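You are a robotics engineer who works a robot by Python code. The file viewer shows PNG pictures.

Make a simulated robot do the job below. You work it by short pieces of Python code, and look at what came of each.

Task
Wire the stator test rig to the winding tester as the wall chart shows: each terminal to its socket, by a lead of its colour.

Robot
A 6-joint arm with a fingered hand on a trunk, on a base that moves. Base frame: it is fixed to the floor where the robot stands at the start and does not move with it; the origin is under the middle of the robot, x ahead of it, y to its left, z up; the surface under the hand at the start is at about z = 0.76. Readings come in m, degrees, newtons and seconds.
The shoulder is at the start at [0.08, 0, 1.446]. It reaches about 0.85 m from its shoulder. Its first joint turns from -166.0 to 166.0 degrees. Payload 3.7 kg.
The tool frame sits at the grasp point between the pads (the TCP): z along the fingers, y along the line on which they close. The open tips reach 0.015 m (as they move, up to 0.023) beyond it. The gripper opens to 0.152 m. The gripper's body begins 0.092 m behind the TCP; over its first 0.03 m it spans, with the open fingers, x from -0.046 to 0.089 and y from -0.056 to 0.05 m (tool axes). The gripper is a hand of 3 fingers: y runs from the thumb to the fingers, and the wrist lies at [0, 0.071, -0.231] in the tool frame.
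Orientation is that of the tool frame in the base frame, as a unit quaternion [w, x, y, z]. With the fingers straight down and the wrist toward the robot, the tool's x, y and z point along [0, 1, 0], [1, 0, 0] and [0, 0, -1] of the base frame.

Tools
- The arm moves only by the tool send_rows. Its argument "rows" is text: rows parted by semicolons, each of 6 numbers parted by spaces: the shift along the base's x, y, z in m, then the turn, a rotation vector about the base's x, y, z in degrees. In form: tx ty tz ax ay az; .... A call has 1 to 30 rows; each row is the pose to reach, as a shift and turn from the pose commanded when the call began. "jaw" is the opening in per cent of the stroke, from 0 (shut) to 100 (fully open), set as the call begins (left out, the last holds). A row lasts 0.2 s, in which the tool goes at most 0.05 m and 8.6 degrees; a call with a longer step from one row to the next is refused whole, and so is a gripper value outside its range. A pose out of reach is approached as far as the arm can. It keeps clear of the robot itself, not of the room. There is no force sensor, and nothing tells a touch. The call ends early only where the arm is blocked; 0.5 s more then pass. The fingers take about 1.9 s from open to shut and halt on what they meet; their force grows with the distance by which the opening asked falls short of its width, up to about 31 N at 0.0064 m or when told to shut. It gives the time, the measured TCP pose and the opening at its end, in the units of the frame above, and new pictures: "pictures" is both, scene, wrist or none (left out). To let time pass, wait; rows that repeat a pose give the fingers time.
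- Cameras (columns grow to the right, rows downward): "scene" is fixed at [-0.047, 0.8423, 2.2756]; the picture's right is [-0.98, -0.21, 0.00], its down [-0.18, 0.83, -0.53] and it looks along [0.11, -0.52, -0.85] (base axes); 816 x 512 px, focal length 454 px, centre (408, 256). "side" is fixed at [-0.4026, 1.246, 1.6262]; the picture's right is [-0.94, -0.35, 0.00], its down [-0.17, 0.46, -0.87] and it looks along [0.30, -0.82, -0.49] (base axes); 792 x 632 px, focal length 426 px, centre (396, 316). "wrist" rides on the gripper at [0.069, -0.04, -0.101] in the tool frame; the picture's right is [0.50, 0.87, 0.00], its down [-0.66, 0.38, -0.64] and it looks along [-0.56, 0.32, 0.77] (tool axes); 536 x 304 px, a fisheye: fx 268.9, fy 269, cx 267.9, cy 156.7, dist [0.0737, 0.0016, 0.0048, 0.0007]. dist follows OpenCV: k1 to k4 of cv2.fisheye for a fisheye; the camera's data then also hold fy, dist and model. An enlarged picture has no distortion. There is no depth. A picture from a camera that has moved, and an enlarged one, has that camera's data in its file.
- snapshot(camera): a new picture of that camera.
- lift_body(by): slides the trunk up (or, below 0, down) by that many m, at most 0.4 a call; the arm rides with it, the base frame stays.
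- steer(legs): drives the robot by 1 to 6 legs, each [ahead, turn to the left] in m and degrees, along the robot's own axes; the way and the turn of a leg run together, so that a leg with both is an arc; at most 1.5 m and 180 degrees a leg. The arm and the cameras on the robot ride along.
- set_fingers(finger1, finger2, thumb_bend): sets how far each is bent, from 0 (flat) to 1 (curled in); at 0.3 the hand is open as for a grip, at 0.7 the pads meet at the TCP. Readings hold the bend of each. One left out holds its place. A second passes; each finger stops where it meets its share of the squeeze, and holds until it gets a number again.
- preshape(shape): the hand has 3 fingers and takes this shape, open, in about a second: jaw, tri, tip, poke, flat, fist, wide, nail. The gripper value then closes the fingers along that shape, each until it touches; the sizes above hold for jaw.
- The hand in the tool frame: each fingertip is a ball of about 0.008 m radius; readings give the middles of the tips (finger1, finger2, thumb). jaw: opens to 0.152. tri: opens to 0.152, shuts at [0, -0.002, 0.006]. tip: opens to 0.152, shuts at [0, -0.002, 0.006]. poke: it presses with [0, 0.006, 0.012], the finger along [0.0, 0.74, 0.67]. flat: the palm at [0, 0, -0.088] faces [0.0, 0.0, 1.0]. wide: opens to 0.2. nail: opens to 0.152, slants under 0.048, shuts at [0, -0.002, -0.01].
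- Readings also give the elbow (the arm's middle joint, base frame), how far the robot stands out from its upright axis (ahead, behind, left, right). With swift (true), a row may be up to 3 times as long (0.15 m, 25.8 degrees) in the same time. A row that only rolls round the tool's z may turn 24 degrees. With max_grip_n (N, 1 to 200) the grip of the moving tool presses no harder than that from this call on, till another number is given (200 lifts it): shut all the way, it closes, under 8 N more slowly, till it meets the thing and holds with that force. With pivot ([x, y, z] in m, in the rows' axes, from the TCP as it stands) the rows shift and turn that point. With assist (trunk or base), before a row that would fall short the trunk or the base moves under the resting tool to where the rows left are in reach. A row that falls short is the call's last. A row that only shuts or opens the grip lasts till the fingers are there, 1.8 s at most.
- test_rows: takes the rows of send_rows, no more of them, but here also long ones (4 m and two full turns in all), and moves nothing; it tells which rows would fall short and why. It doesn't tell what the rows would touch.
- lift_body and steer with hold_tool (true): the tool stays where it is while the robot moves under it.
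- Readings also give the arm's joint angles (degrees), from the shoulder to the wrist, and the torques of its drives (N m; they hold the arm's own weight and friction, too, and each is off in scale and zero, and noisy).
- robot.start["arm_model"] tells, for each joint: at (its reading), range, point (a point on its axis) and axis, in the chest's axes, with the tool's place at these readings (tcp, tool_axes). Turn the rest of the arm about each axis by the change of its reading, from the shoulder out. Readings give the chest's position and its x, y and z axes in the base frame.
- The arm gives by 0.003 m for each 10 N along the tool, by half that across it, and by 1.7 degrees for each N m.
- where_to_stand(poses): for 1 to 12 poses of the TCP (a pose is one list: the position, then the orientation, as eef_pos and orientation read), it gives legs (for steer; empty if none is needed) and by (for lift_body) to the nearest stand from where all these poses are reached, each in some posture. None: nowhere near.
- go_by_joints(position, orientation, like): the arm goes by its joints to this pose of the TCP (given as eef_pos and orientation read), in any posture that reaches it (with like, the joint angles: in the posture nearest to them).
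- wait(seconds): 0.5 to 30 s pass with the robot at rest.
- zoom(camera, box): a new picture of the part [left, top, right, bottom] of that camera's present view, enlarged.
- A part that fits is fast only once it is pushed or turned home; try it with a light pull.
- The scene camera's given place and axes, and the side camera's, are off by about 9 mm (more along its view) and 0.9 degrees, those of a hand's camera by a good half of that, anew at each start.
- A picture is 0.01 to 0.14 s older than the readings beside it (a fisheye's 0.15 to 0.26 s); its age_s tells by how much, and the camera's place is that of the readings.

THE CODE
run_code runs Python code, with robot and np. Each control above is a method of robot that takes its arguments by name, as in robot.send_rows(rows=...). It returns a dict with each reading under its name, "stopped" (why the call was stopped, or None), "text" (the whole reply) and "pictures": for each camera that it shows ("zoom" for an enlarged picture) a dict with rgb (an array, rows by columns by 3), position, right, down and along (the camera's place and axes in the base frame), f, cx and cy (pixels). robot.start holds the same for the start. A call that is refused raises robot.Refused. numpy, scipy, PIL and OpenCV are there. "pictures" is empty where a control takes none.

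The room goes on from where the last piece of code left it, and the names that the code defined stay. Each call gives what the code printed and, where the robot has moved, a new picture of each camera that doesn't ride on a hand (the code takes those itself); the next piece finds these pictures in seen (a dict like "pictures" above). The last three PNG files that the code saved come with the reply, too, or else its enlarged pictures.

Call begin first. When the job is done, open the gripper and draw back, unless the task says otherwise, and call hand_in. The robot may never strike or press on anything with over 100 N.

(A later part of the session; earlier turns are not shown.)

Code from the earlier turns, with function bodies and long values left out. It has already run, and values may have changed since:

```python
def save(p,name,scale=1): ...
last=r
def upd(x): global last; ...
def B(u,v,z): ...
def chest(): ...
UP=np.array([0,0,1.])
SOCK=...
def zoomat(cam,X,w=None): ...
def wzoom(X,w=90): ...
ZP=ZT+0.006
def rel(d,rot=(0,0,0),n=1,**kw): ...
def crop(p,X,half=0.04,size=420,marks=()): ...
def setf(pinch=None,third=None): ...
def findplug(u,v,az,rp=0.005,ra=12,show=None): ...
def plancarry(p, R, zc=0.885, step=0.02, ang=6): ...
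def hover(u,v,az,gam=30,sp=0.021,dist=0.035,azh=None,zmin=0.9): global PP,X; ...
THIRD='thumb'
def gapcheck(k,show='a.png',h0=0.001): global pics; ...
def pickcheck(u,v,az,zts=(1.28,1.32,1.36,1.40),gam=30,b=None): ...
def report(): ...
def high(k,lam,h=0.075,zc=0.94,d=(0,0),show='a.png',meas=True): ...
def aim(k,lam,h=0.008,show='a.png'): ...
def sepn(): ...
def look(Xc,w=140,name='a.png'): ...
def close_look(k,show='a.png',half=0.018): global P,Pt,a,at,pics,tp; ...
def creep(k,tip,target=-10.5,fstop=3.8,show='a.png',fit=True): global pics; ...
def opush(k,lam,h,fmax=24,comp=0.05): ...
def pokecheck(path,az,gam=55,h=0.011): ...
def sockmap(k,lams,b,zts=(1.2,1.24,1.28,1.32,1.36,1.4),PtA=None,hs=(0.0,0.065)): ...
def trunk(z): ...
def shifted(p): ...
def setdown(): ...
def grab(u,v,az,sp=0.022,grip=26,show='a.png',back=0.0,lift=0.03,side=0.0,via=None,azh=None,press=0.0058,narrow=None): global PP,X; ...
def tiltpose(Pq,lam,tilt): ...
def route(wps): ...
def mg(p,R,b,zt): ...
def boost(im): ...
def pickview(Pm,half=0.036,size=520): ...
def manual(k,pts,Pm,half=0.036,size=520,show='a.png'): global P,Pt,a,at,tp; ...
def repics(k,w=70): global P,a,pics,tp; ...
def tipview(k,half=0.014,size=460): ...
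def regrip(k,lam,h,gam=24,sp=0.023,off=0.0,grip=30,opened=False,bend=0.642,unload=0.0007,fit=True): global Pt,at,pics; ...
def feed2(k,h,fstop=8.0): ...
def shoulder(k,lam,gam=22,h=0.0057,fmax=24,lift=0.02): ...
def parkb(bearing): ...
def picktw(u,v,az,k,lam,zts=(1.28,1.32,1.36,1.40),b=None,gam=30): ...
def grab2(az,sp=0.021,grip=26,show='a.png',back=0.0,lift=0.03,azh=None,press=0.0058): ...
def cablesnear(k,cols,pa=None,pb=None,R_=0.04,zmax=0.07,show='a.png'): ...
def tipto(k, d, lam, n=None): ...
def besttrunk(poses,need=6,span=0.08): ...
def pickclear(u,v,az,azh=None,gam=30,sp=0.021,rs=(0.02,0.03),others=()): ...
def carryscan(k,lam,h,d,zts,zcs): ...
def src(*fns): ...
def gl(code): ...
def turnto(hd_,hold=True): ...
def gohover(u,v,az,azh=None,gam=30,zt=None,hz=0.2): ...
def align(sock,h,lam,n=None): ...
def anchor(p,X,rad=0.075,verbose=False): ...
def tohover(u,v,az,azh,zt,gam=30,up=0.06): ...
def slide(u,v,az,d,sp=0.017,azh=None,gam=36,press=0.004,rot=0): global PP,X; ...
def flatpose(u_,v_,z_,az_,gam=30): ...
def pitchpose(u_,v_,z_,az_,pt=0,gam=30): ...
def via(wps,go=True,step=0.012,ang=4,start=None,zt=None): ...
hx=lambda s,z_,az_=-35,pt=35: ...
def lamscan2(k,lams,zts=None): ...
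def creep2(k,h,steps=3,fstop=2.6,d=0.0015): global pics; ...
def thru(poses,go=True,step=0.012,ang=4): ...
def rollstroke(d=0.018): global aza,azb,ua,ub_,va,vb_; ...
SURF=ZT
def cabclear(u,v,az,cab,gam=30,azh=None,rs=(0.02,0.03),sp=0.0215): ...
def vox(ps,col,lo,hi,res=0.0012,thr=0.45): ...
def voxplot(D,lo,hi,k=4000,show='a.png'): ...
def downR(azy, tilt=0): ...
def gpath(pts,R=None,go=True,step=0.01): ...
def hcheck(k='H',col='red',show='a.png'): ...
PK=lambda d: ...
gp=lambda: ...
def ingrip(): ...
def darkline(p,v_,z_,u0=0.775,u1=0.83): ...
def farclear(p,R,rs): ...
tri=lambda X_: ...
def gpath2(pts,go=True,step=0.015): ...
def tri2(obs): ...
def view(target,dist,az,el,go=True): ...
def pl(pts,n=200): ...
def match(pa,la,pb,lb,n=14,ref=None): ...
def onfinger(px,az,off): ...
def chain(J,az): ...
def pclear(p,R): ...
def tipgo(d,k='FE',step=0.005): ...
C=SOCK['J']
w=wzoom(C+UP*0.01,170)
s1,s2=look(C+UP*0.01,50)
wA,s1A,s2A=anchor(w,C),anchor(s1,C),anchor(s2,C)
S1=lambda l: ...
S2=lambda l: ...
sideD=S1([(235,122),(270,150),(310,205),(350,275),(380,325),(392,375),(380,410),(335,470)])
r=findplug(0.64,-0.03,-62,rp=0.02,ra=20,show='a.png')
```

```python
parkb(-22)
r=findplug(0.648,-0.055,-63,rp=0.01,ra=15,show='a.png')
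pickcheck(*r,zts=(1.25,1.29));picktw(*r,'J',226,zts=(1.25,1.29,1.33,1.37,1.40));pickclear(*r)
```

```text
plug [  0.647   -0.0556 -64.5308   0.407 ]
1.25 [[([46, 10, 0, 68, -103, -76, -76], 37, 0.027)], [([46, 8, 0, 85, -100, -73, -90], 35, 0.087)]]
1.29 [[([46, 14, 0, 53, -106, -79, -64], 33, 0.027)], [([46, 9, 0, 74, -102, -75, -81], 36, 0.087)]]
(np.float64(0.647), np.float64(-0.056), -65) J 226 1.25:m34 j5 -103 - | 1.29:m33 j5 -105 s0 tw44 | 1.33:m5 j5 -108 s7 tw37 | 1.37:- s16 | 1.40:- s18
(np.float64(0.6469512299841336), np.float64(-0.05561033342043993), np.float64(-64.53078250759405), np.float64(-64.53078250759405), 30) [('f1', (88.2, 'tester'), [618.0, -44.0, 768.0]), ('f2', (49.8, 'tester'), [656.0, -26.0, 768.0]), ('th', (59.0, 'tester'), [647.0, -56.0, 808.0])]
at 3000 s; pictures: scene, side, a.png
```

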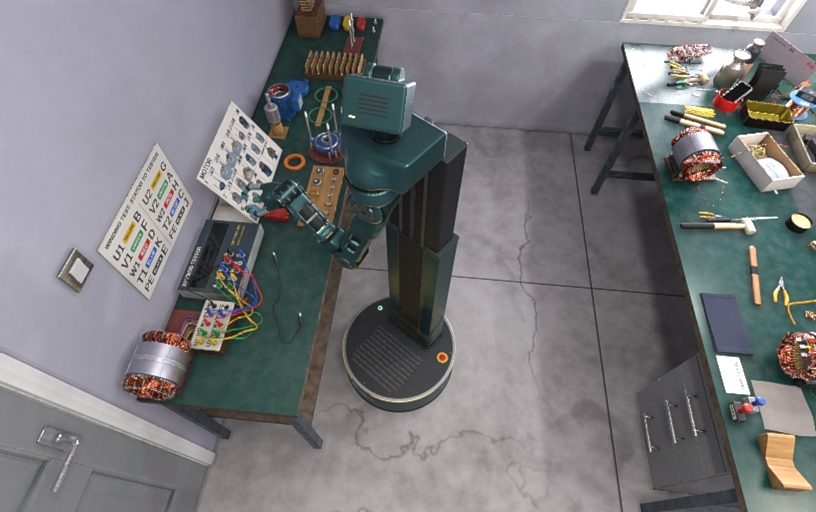

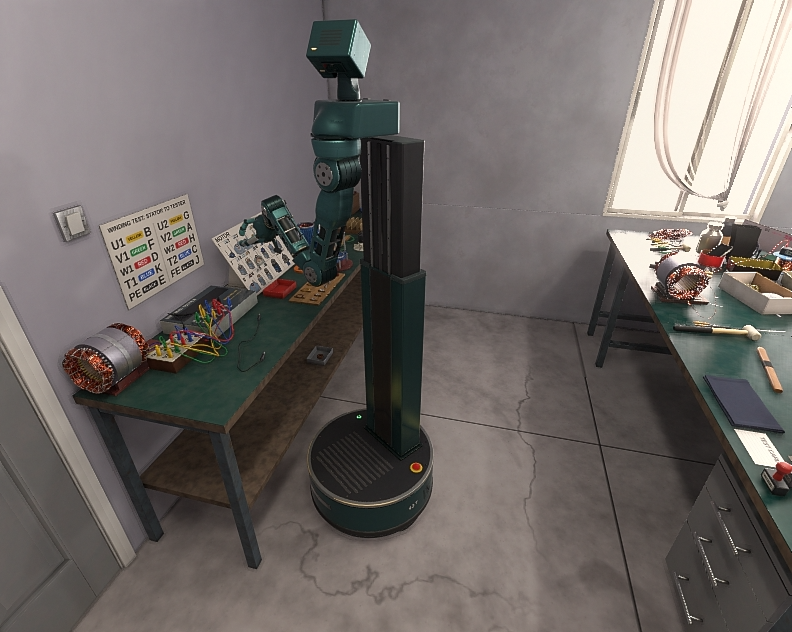

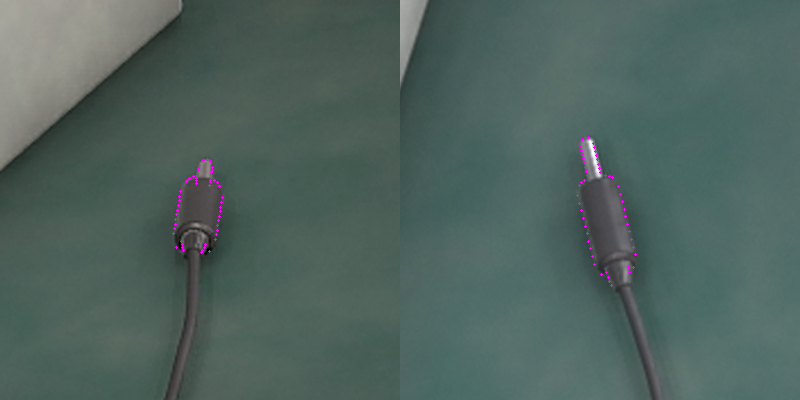

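```python
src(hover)
tohover(*r,r[2],1.28,gam=30)
look(B(r[0],r[1],ZP)+UP*0.03,110)
```

```text
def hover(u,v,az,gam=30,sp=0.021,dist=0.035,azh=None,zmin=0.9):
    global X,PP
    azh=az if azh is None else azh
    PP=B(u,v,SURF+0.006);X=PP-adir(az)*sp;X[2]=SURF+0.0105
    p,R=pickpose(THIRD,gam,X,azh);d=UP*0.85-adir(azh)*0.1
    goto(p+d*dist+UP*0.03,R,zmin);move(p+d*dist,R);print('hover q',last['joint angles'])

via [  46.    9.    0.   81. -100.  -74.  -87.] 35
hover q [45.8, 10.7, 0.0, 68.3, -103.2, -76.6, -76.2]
at 3008 s; pictures: scene, side, a.png
```

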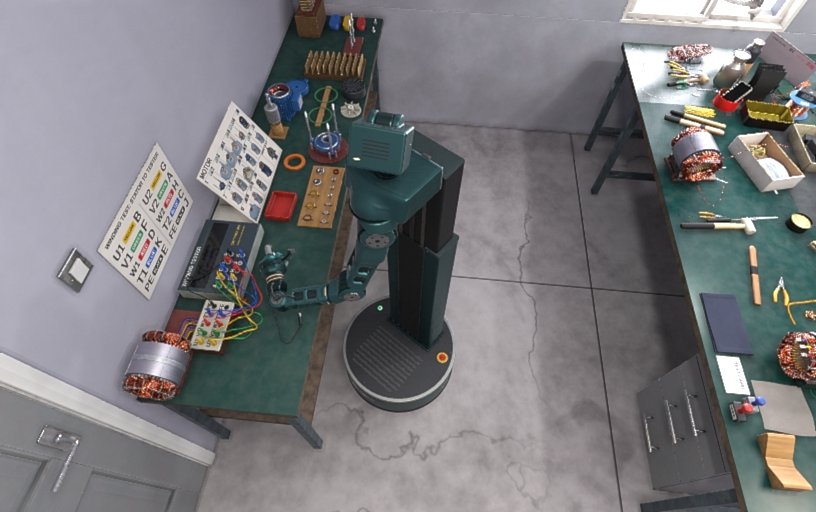

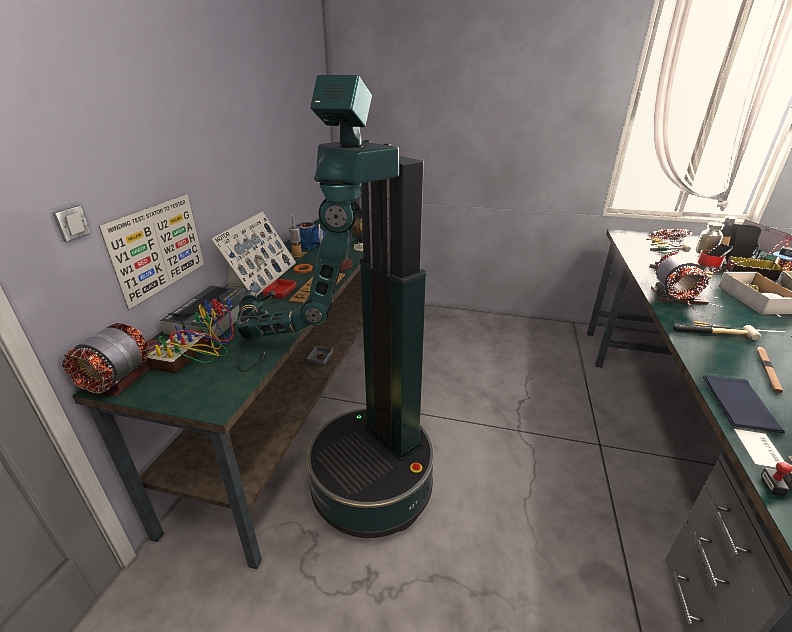

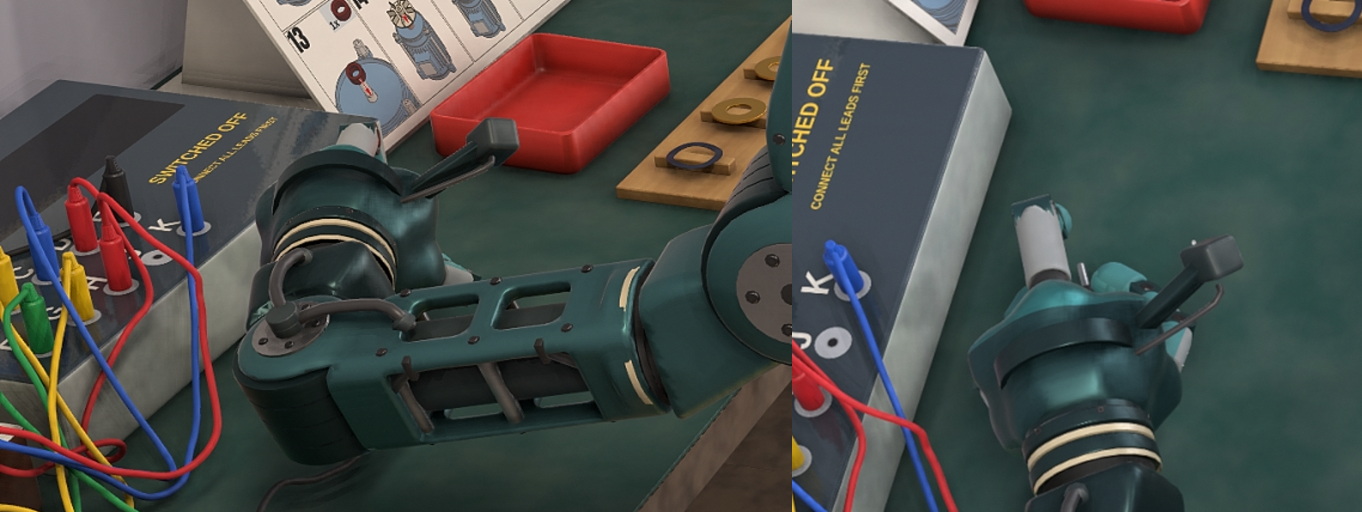

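```python
res=grab(*r,sp=0.0215,narrow=0.648,press=0.0052);print(res)
```

```text
wrist fit [  0.6444  -0.0554 -63.6067   0.5443]
wrist fit [  0.6455  -0.0563 -63.6741   0.6463]
at [-0.8  0.3  1.3]
down [ 1.3  0.5 -0.6] [0.65, 0.65] sep 31.8 F 12.9
closed [ 3.1 -3.1 -0.3] [0.66, 0.66] sep 26.0 F 11.5
again [ 2.8 -2.8 -1.5] [0.67, 0.67] sep 22.6 F 5.9
up [ 2.1 -2.6  7.2] [0.67, 0.67] sep 22.6 F -0.7
[[0.0112, 0.0063, 0.0084], [-0.0114, 0.0061, 0.0078], [0.0003, -0.0272, 0.0061]]
inhand sc 0.33 gamma 30.7 yaw -0.9 sp 20.3 off 5.1 side -0.7
5.124089900214743
at 3022 s; pictures: scene, side, a.png
```

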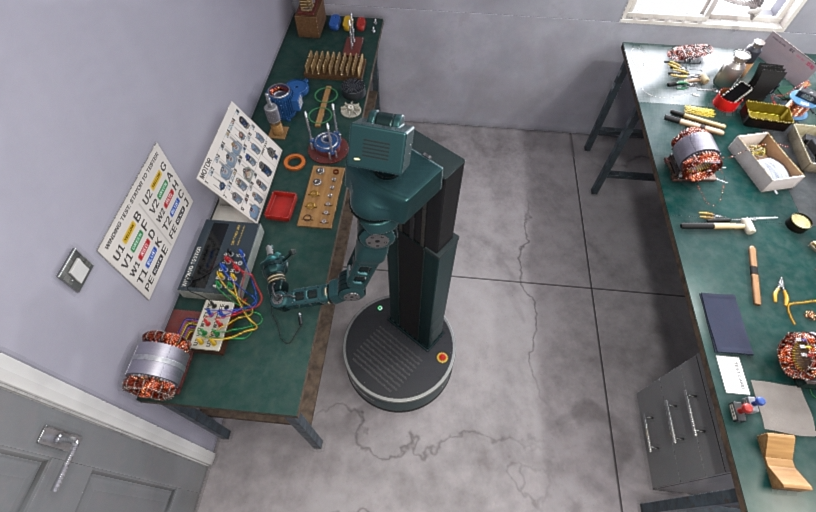

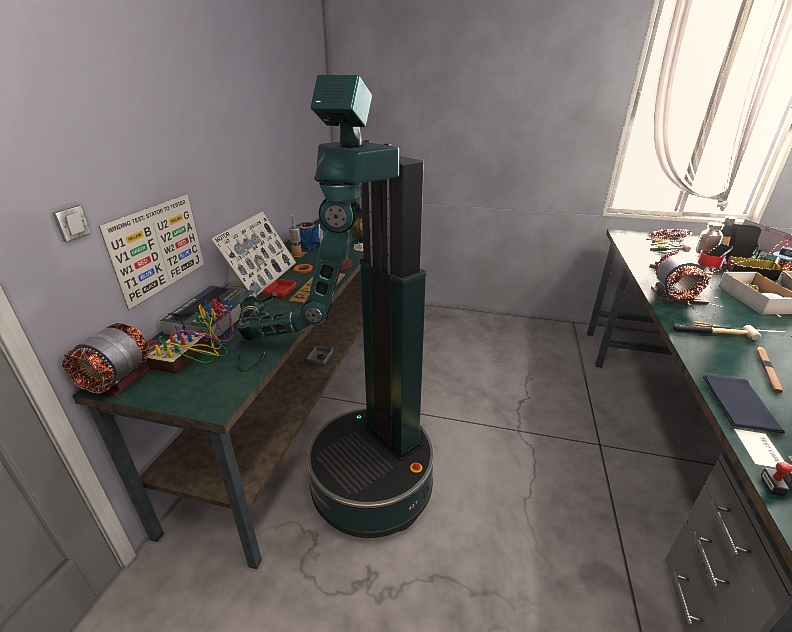

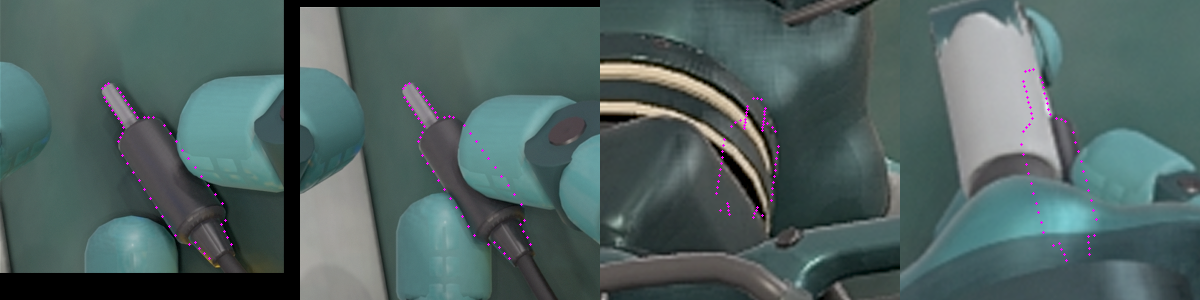

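```python
setf(None,0.64)
upd(robot.lift_body(by=float(1.395-chest()[0][2])));upd(robot.wait(seconds=0.5));print(sepn(),last['bend'],chest()[0])
lamscan2('J',[200,208,214,220,226,232,238,246],[1.37,1.395,1.42])
look(B(0.62,0.03,0.85),170)
```

```text
22.608847825574838 [0.67, 0.67, 0.64] [0.1411 0.0726 1.3902]
200 (3.2, 'K') (0.6, 'K') [[16, 13], [23, 19], [12, 20]]
208 (3.5, 'K') (2.5, 'K') [[19, 15], [20, 22], [3, 15]]
214 (4.0, 'K') (4.3, 'K') [[21, 17], [15, 22], [-1, 9]]
220 (5.0, 'K') (6.3, 'K') [[21, 20], [9, 17], [-1, -1]]
226 (6.2, 'K') (8.5, 'K') [[16, 22], [-1, 11], [-1, -1]]
232 (6.3, 'K') (6.7, 'K') [[9, 17], [-1, -1], [-1, -1]]
238 (3.0, 'K') (3.3, 'K') [[-1, 9], [-1, -1], [-1, -1]]
246 (-1.4, 'K') (-1.3, 'K') [[-1, -1], [-1, -1], [-1, -1]]
at 3025 s; pictures: scene, side, a.png
```

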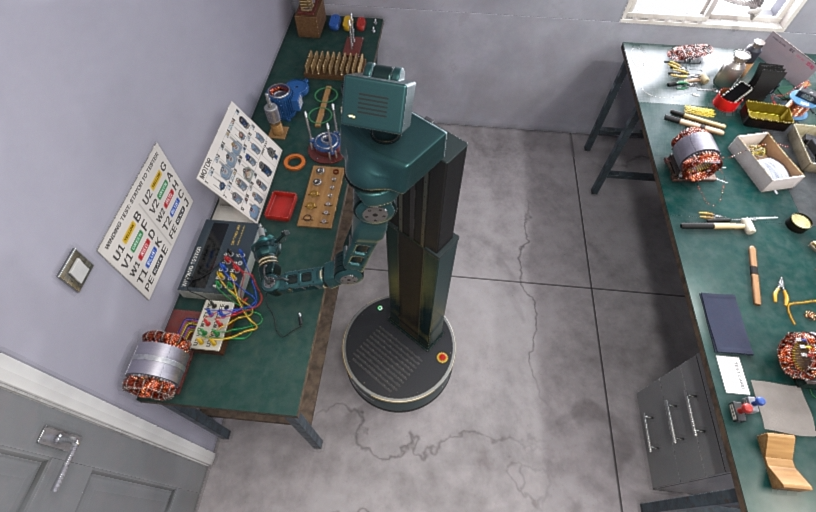

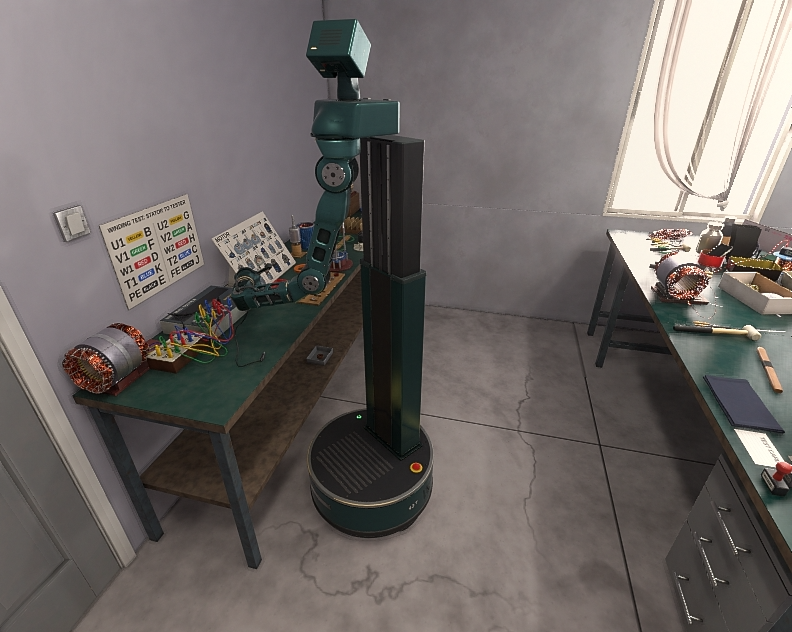

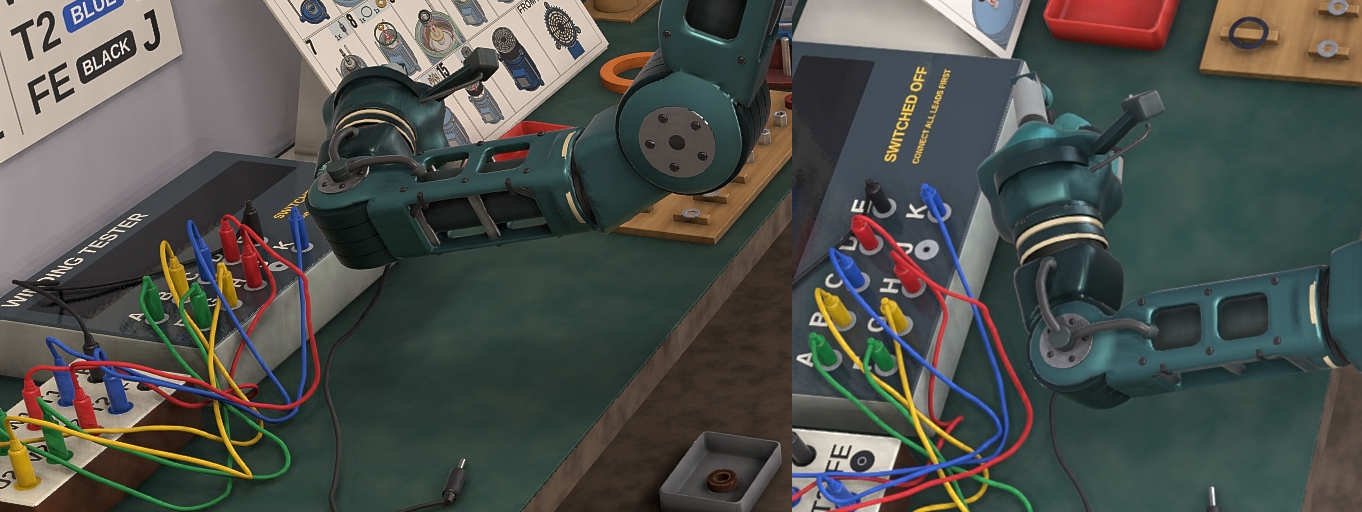

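```python
k='J';lam=226
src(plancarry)
high(k,lam,h=0.05,zc=0.925)
look(SOCK[k]+B(-0.05,0.05,0.03),150,'b.png')
```

```text
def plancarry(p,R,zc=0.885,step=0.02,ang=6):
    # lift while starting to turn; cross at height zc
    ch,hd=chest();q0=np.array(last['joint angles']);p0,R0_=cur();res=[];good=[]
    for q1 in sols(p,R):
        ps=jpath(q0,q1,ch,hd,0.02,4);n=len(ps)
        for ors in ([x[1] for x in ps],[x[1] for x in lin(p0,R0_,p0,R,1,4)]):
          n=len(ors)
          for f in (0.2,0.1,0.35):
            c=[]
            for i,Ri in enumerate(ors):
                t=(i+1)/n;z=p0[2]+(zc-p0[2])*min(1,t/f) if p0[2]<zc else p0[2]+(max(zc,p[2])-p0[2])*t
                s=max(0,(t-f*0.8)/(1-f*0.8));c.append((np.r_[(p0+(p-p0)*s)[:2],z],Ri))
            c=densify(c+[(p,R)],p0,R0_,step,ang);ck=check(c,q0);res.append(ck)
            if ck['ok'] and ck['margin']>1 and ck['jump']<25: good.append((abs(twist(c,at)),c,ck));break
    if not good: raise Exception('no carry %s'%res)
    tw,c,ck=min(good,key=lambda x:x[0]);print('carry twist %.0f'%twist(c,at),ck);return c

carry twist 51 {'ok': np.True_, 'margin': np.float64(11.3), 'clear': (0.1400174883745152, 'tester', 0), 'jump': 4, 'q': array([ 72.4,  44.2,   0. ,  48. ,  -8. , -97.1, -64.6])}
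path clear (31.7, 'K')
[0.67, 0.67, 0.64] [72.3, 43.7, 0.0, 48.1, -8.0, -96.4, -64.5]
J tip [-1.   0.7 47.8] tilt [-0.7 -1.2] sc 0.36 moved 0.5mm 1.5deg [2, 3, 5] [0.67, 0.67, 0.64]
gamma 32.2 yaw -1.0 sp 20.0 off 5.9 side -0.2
at 3034 s; pictures: scene, side, a.png, b.png
```

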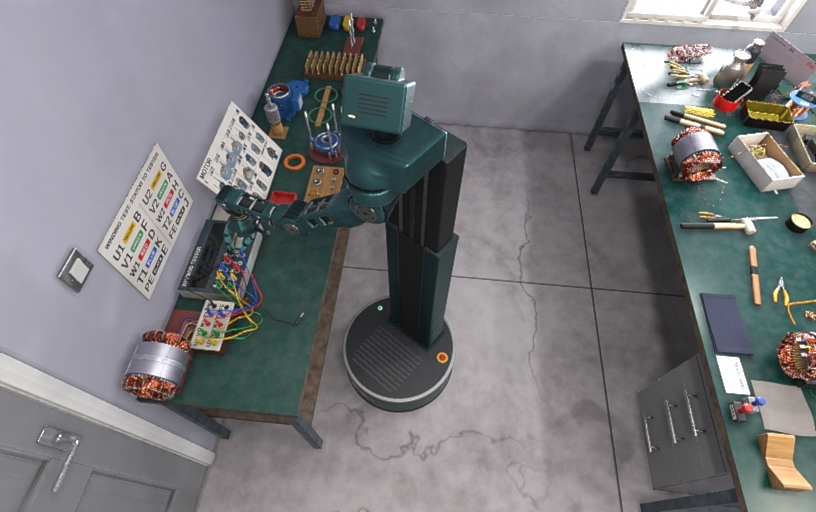

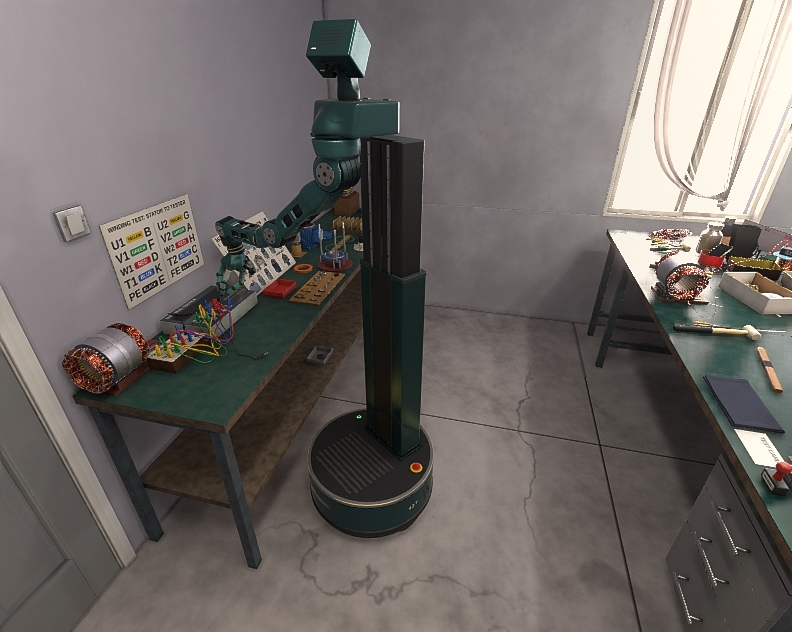

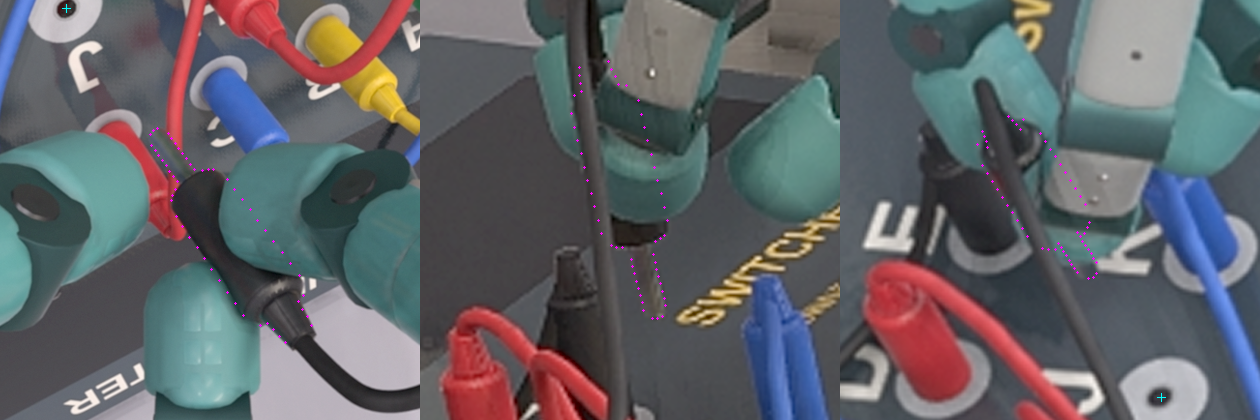

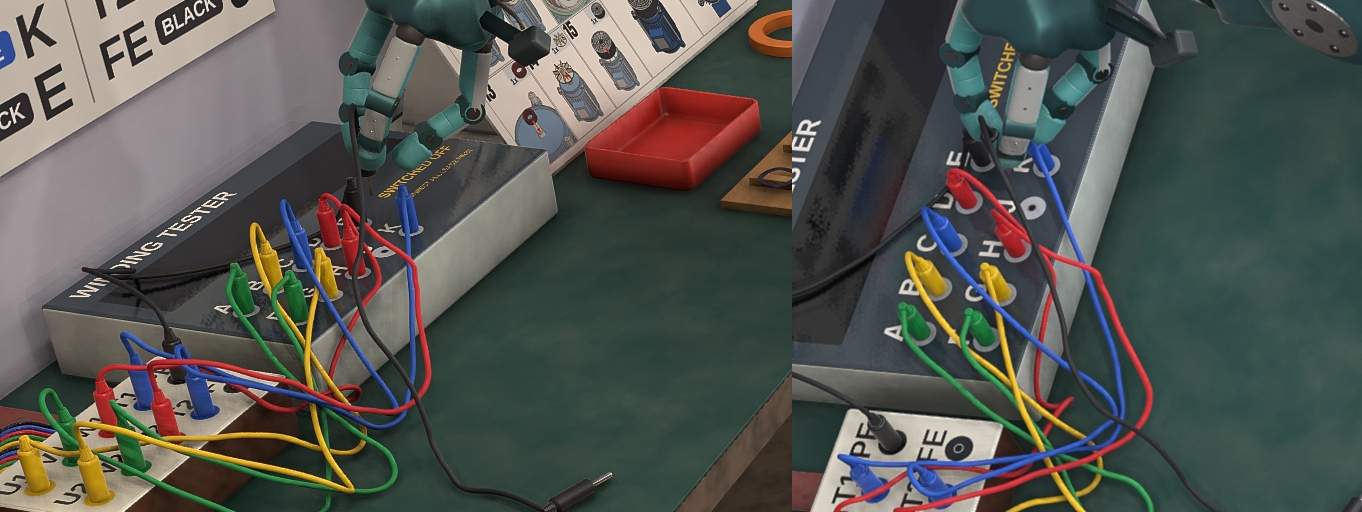

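```python
trunk(1.362)
tipto(k,(0,0,22),lam);tip=aim(k,lam,h=0.006);print(tip);report()
```

```text
trunk 1.368 [72.3, 43.5, 0.0, 54.0, -8.2, -101.9, -65.4]
tipto (0, 0, 22) (12.9, 'K')
J tip [0.5 0.7 5.5] tilt [0.9 1.2] sc 0.36 moved 0.5mm 1.8deg [3, 2, 3] [0.67, 0.67, 0.64]
[0.5185 0.7118 5.5404]
gamma 30.4 yaw -0.8 sp 19.9 off 4.9 side -0.5
at 3039 s; pictures: scene, side, a.png
```

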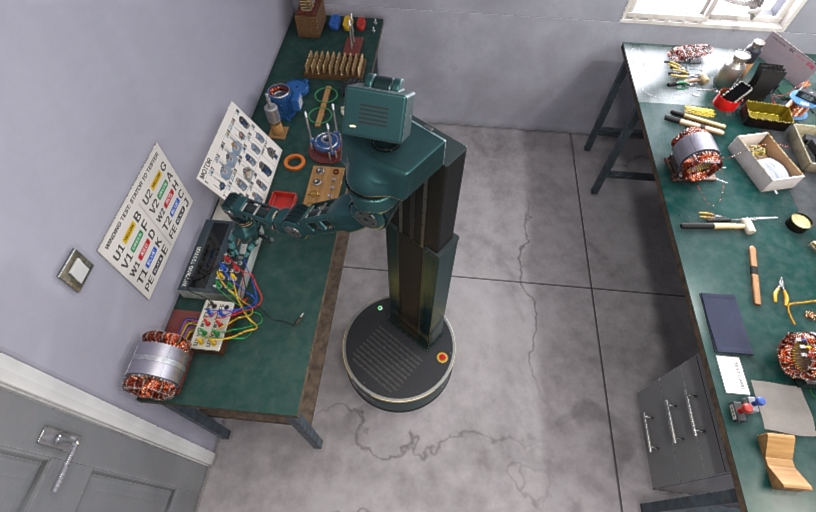

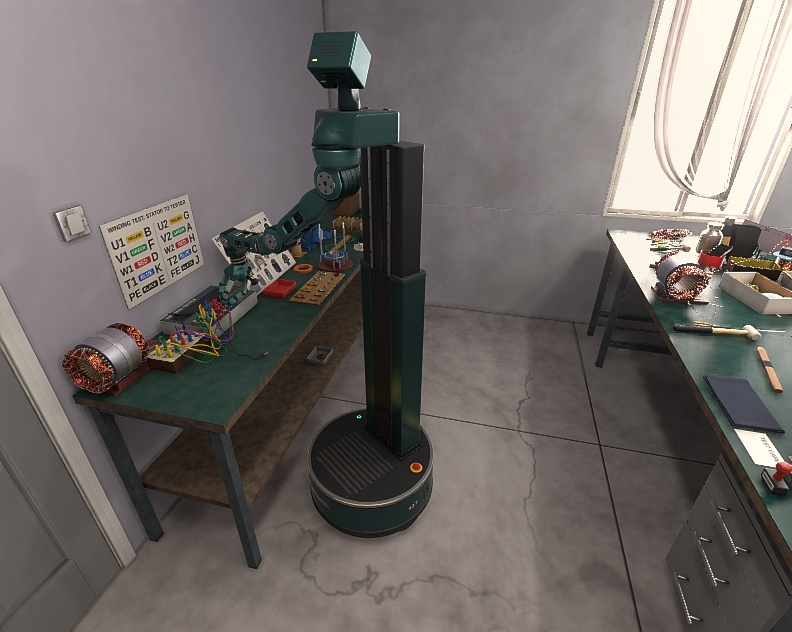

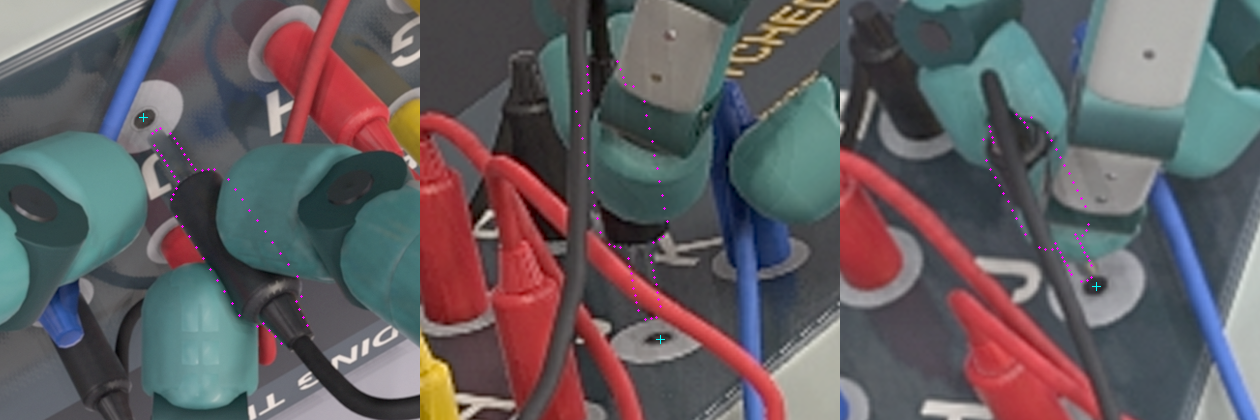

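```python
rel(-B(tip[0],tip[1],tip[2]-3.2)*0.001);tip=close_look(k)
```

```text
J close tip [ 0.1 -1.4  3.4] tilt [0.5 0.1] sc 0.34
at 3040 s; pictures: scene, side, a.png
```

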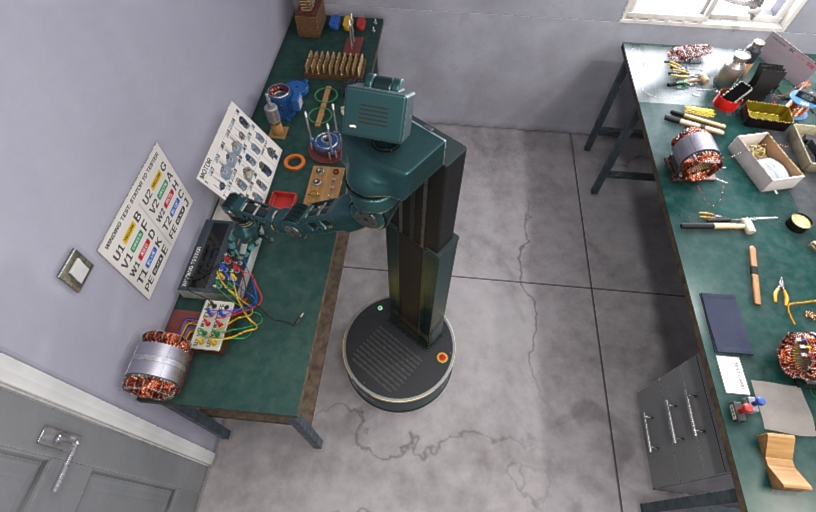

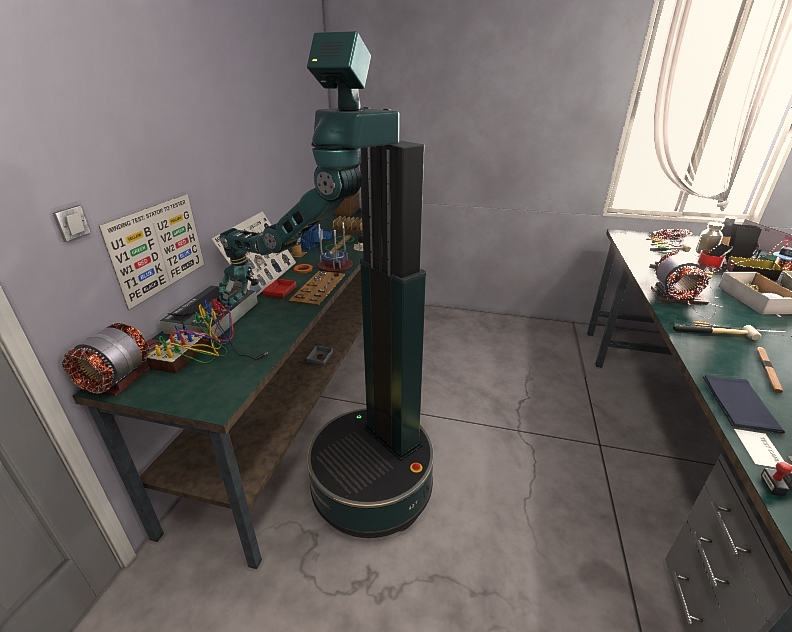

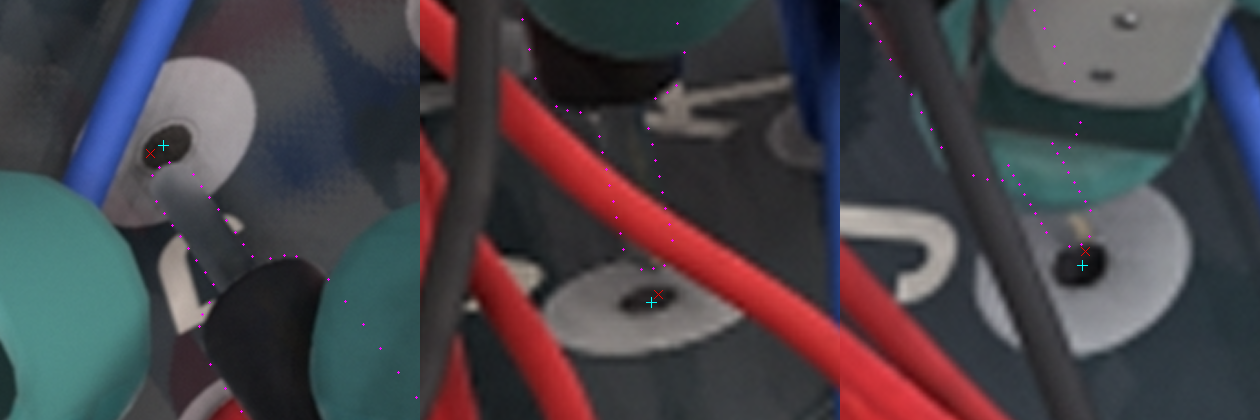

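```python
rel(-B(tip[0]*0.8,tip[1]*0.8,0)*0.001);tip=close_look(k)
```

```text
J close tip [-1.2 -0.3  4.2] tilt [-0.4  0.6] sc 0.33
at 3042 s; pictures: scene, side, a.png
```

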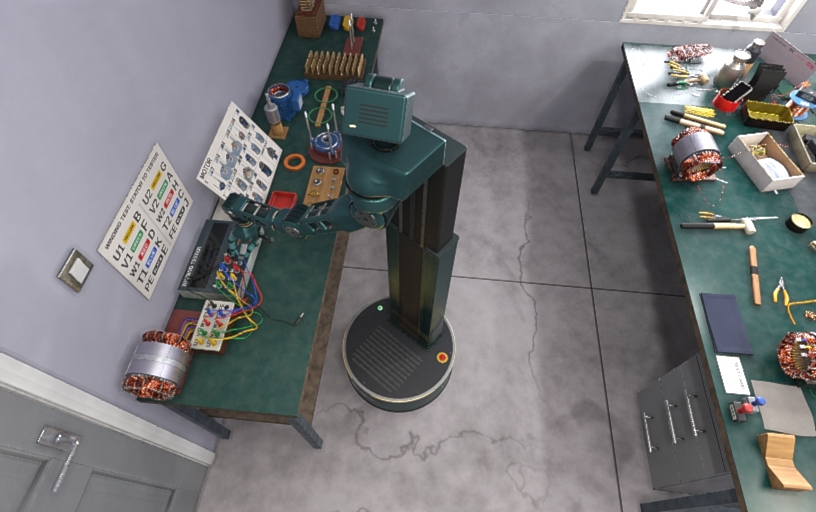

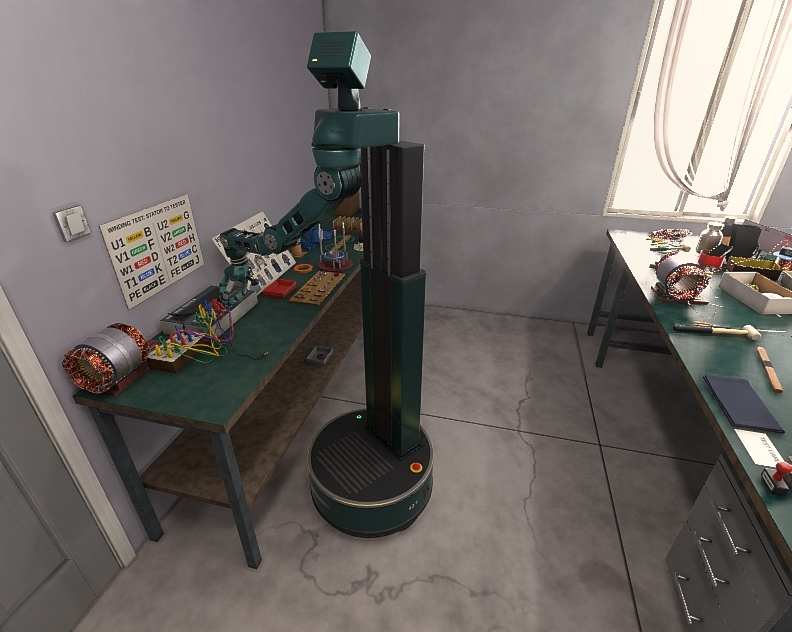

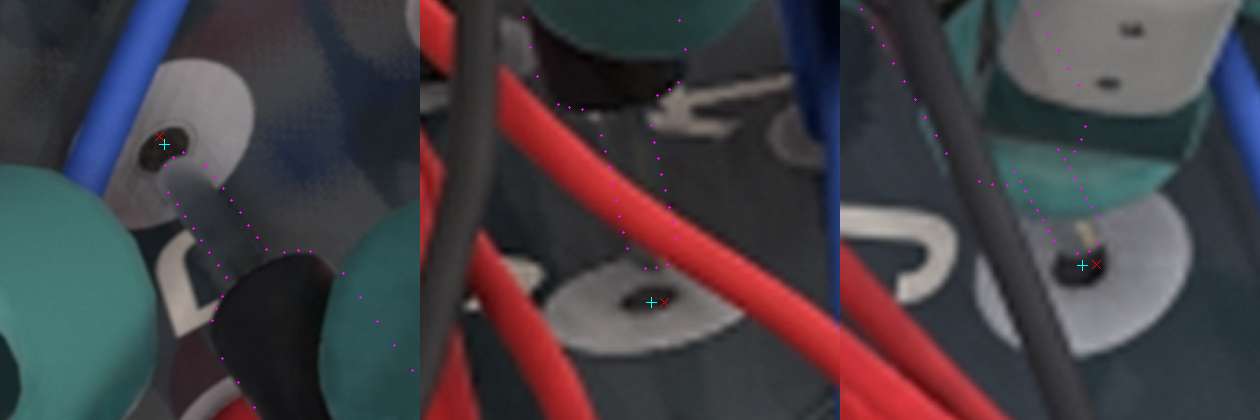

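```python
rel(-B(-0.7,-0.3,0.6)*0.001);tip=close_look(k,'b.png')
if np.hypot(*tip[:2])<0.85: h=creep(k,tip*np.array([0.7,0.7,1]),target=-6.5,fstop=3.0)
```

```text
J close tip [-0.3  0.1  4. ] tilt [-0.5  0.7] sc 0.32
creep ['0.2/-0.6N/22.6', '-1.8/-0.8N/22.6', '-4.4/-0.4N/22.6', '-5.4/2.7N/22.6', '-7.0/4.5N/22.6']
gap 11.4 [0.4 1.3] 0.26
at 3048 s; pictures: scene, side, b.png, a.png
```

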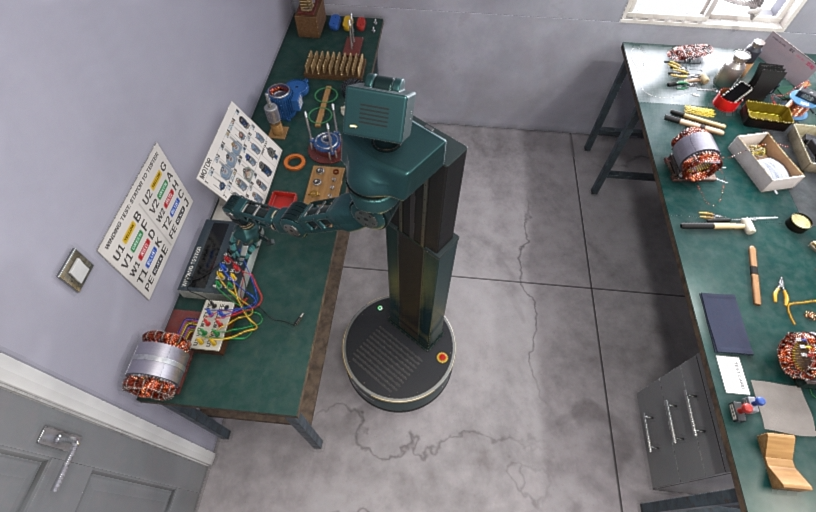

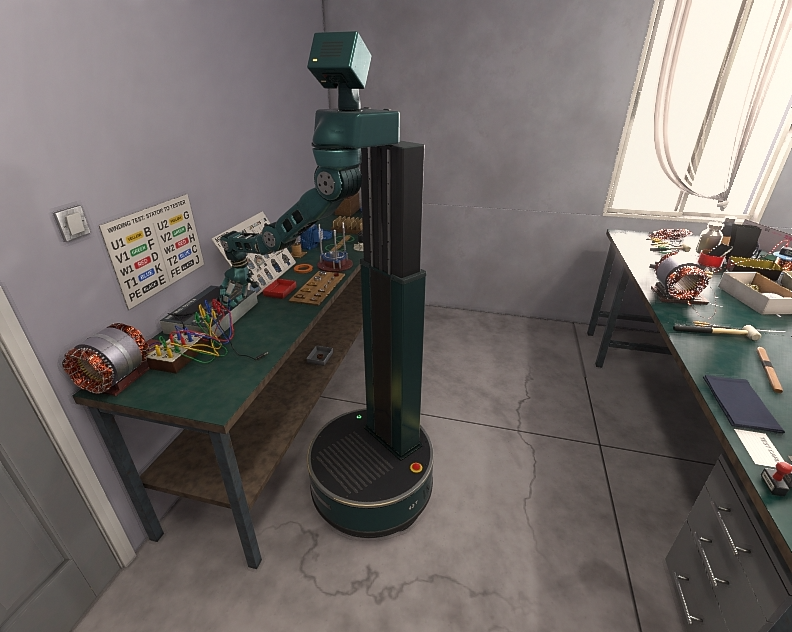

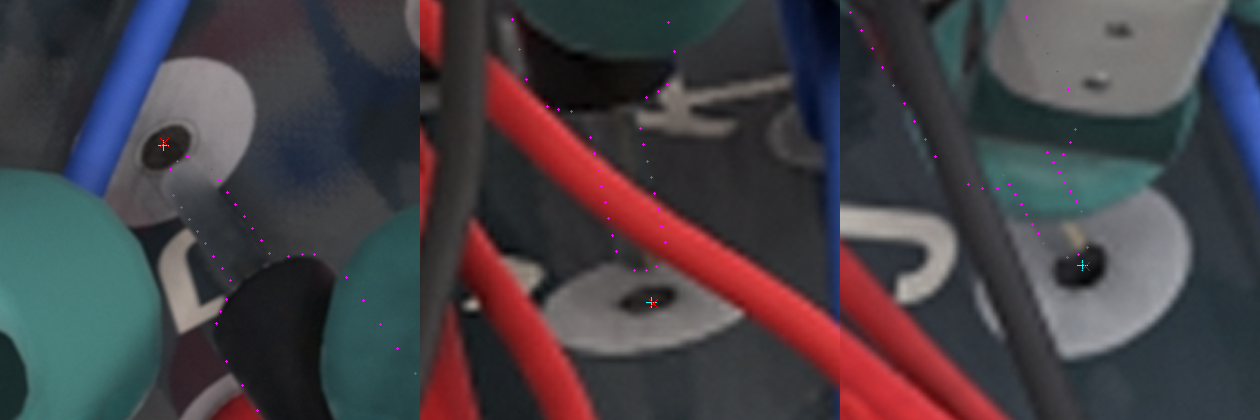

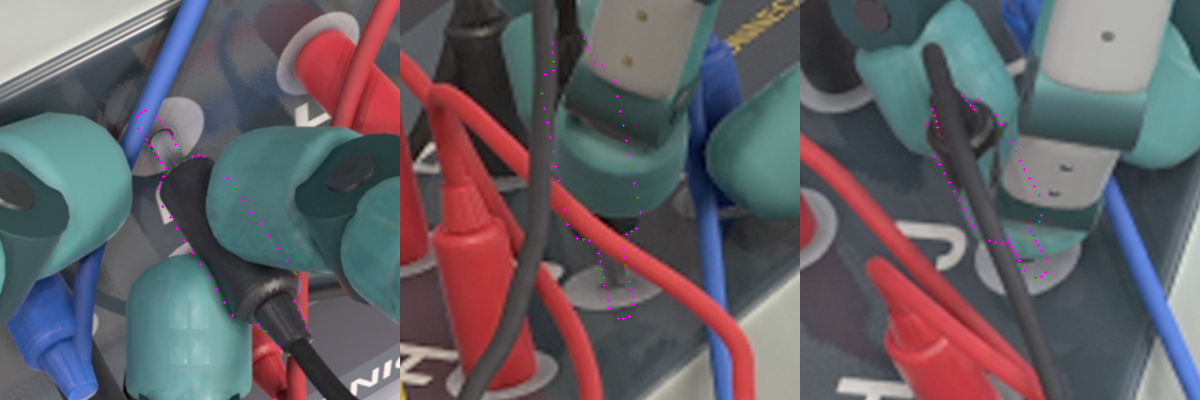

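```python
h=regrip(k,lam,h,gam=26,sp=0.022,fit=False);h=feed2(k,h);h=gapcheck(k,h0=h)
```

```text
trunk 1.328 [73.0, 43.6, 0.0, 49.9, -6.9, -97.7, -65.0]
clear (5.9, 'H') (3.9, 'tester') 16.0
goanch [ 0.7 -1.4  0.1] 0
[0.66, 0.67, 0.64] sep 21.5
feed ['-1.4/3.0N/21.1', '-4.4/2.4N/22.6', '-5.6/3.4N/22.6', '-6.9/9.8N/22.6']
J gap 7.4 [-0.7 -0.9] 0.17
at 3060 s; pictures: scene, side, b.png, a.png
```

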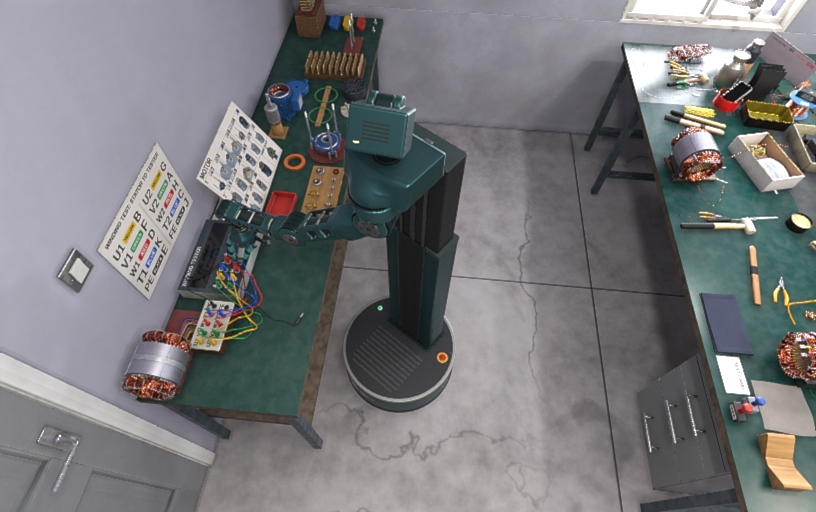

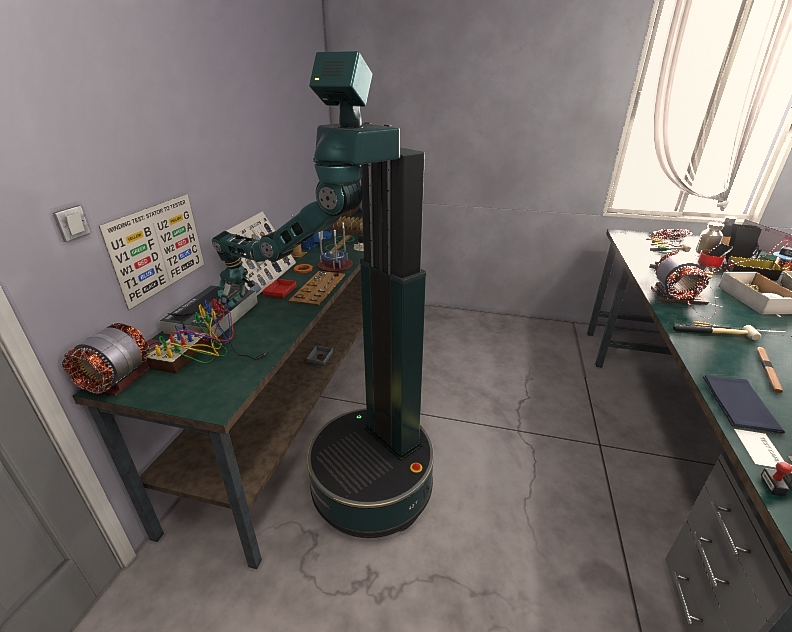

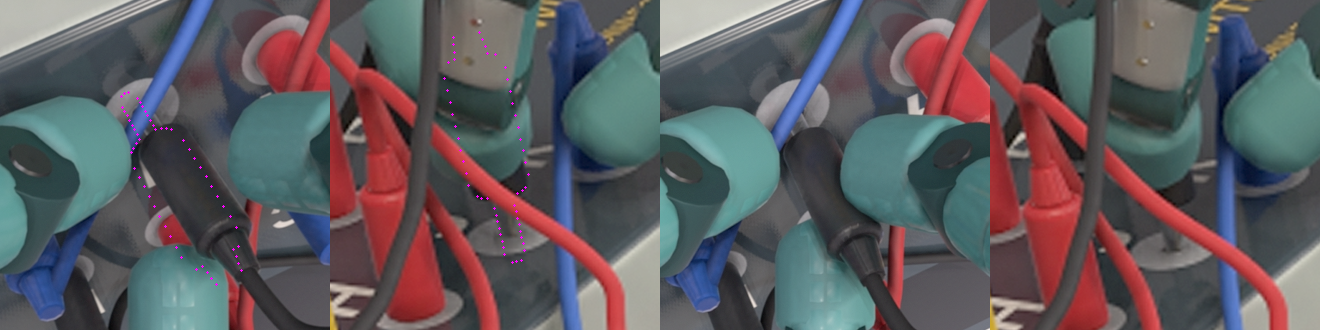

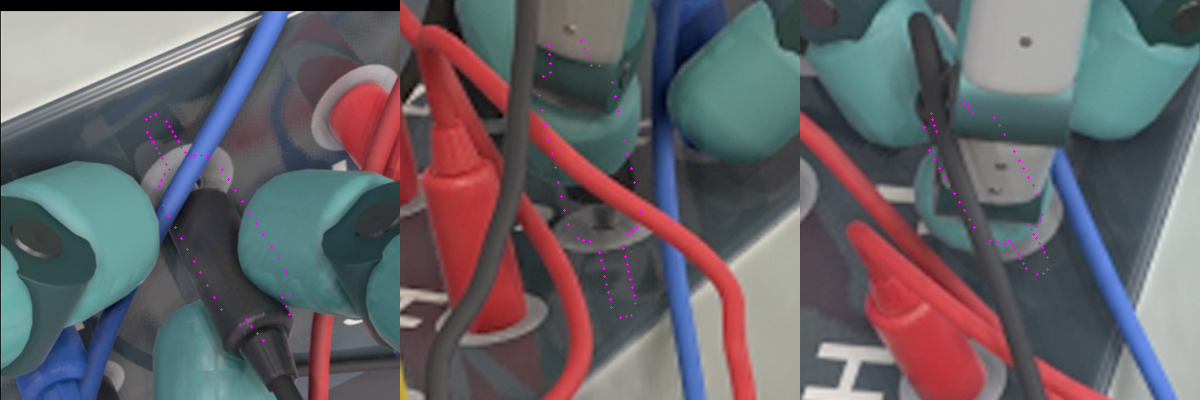

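```python
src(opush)
regrip(k,lam,0.006,gam=22,sp=0.0345,off=0.0,unload=0.002,fit=False)
C=SOCK[k];save(np.hstack([crop(p,C+UP*0.008,0.025,450,[C]) for p in [anchor(wzoom(C+UP*0.01,130),C),anchor(zoomat('side',C+UP*0.01,50),C),anchor(zoomat('scene',C+UP*0.01,50),C)]]),'a.png')
```

```text
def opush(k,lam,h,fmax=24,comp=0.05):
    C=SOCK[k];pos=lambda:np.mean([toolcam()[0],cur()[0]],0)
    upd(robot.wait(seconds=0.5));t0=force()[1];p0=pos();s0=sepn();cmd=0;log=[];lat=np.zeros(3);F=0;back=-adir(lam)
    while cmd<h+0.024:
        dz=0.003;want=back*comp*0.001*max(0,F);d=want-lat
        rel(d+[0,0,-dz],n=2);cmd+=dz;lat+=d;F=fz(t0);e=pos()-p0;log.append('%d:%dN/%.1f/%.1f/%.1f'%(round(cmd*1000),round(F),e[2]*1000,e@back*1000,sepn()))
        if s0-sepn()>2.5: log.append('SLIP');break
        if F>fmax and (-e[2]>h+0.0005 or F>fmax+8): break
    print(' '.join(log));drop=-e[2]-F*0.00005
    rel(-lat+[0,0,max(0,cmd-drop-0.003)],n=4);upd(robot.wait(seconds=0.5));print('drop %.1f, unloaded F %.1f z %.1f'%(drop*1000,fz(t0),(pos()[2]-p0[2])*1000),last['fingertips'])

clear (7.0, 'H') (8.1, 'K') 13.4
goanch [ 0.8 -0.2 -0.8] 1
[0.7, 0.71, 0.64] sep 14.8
at 3068 s; pictures: scene, side, b.png, a.png
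```

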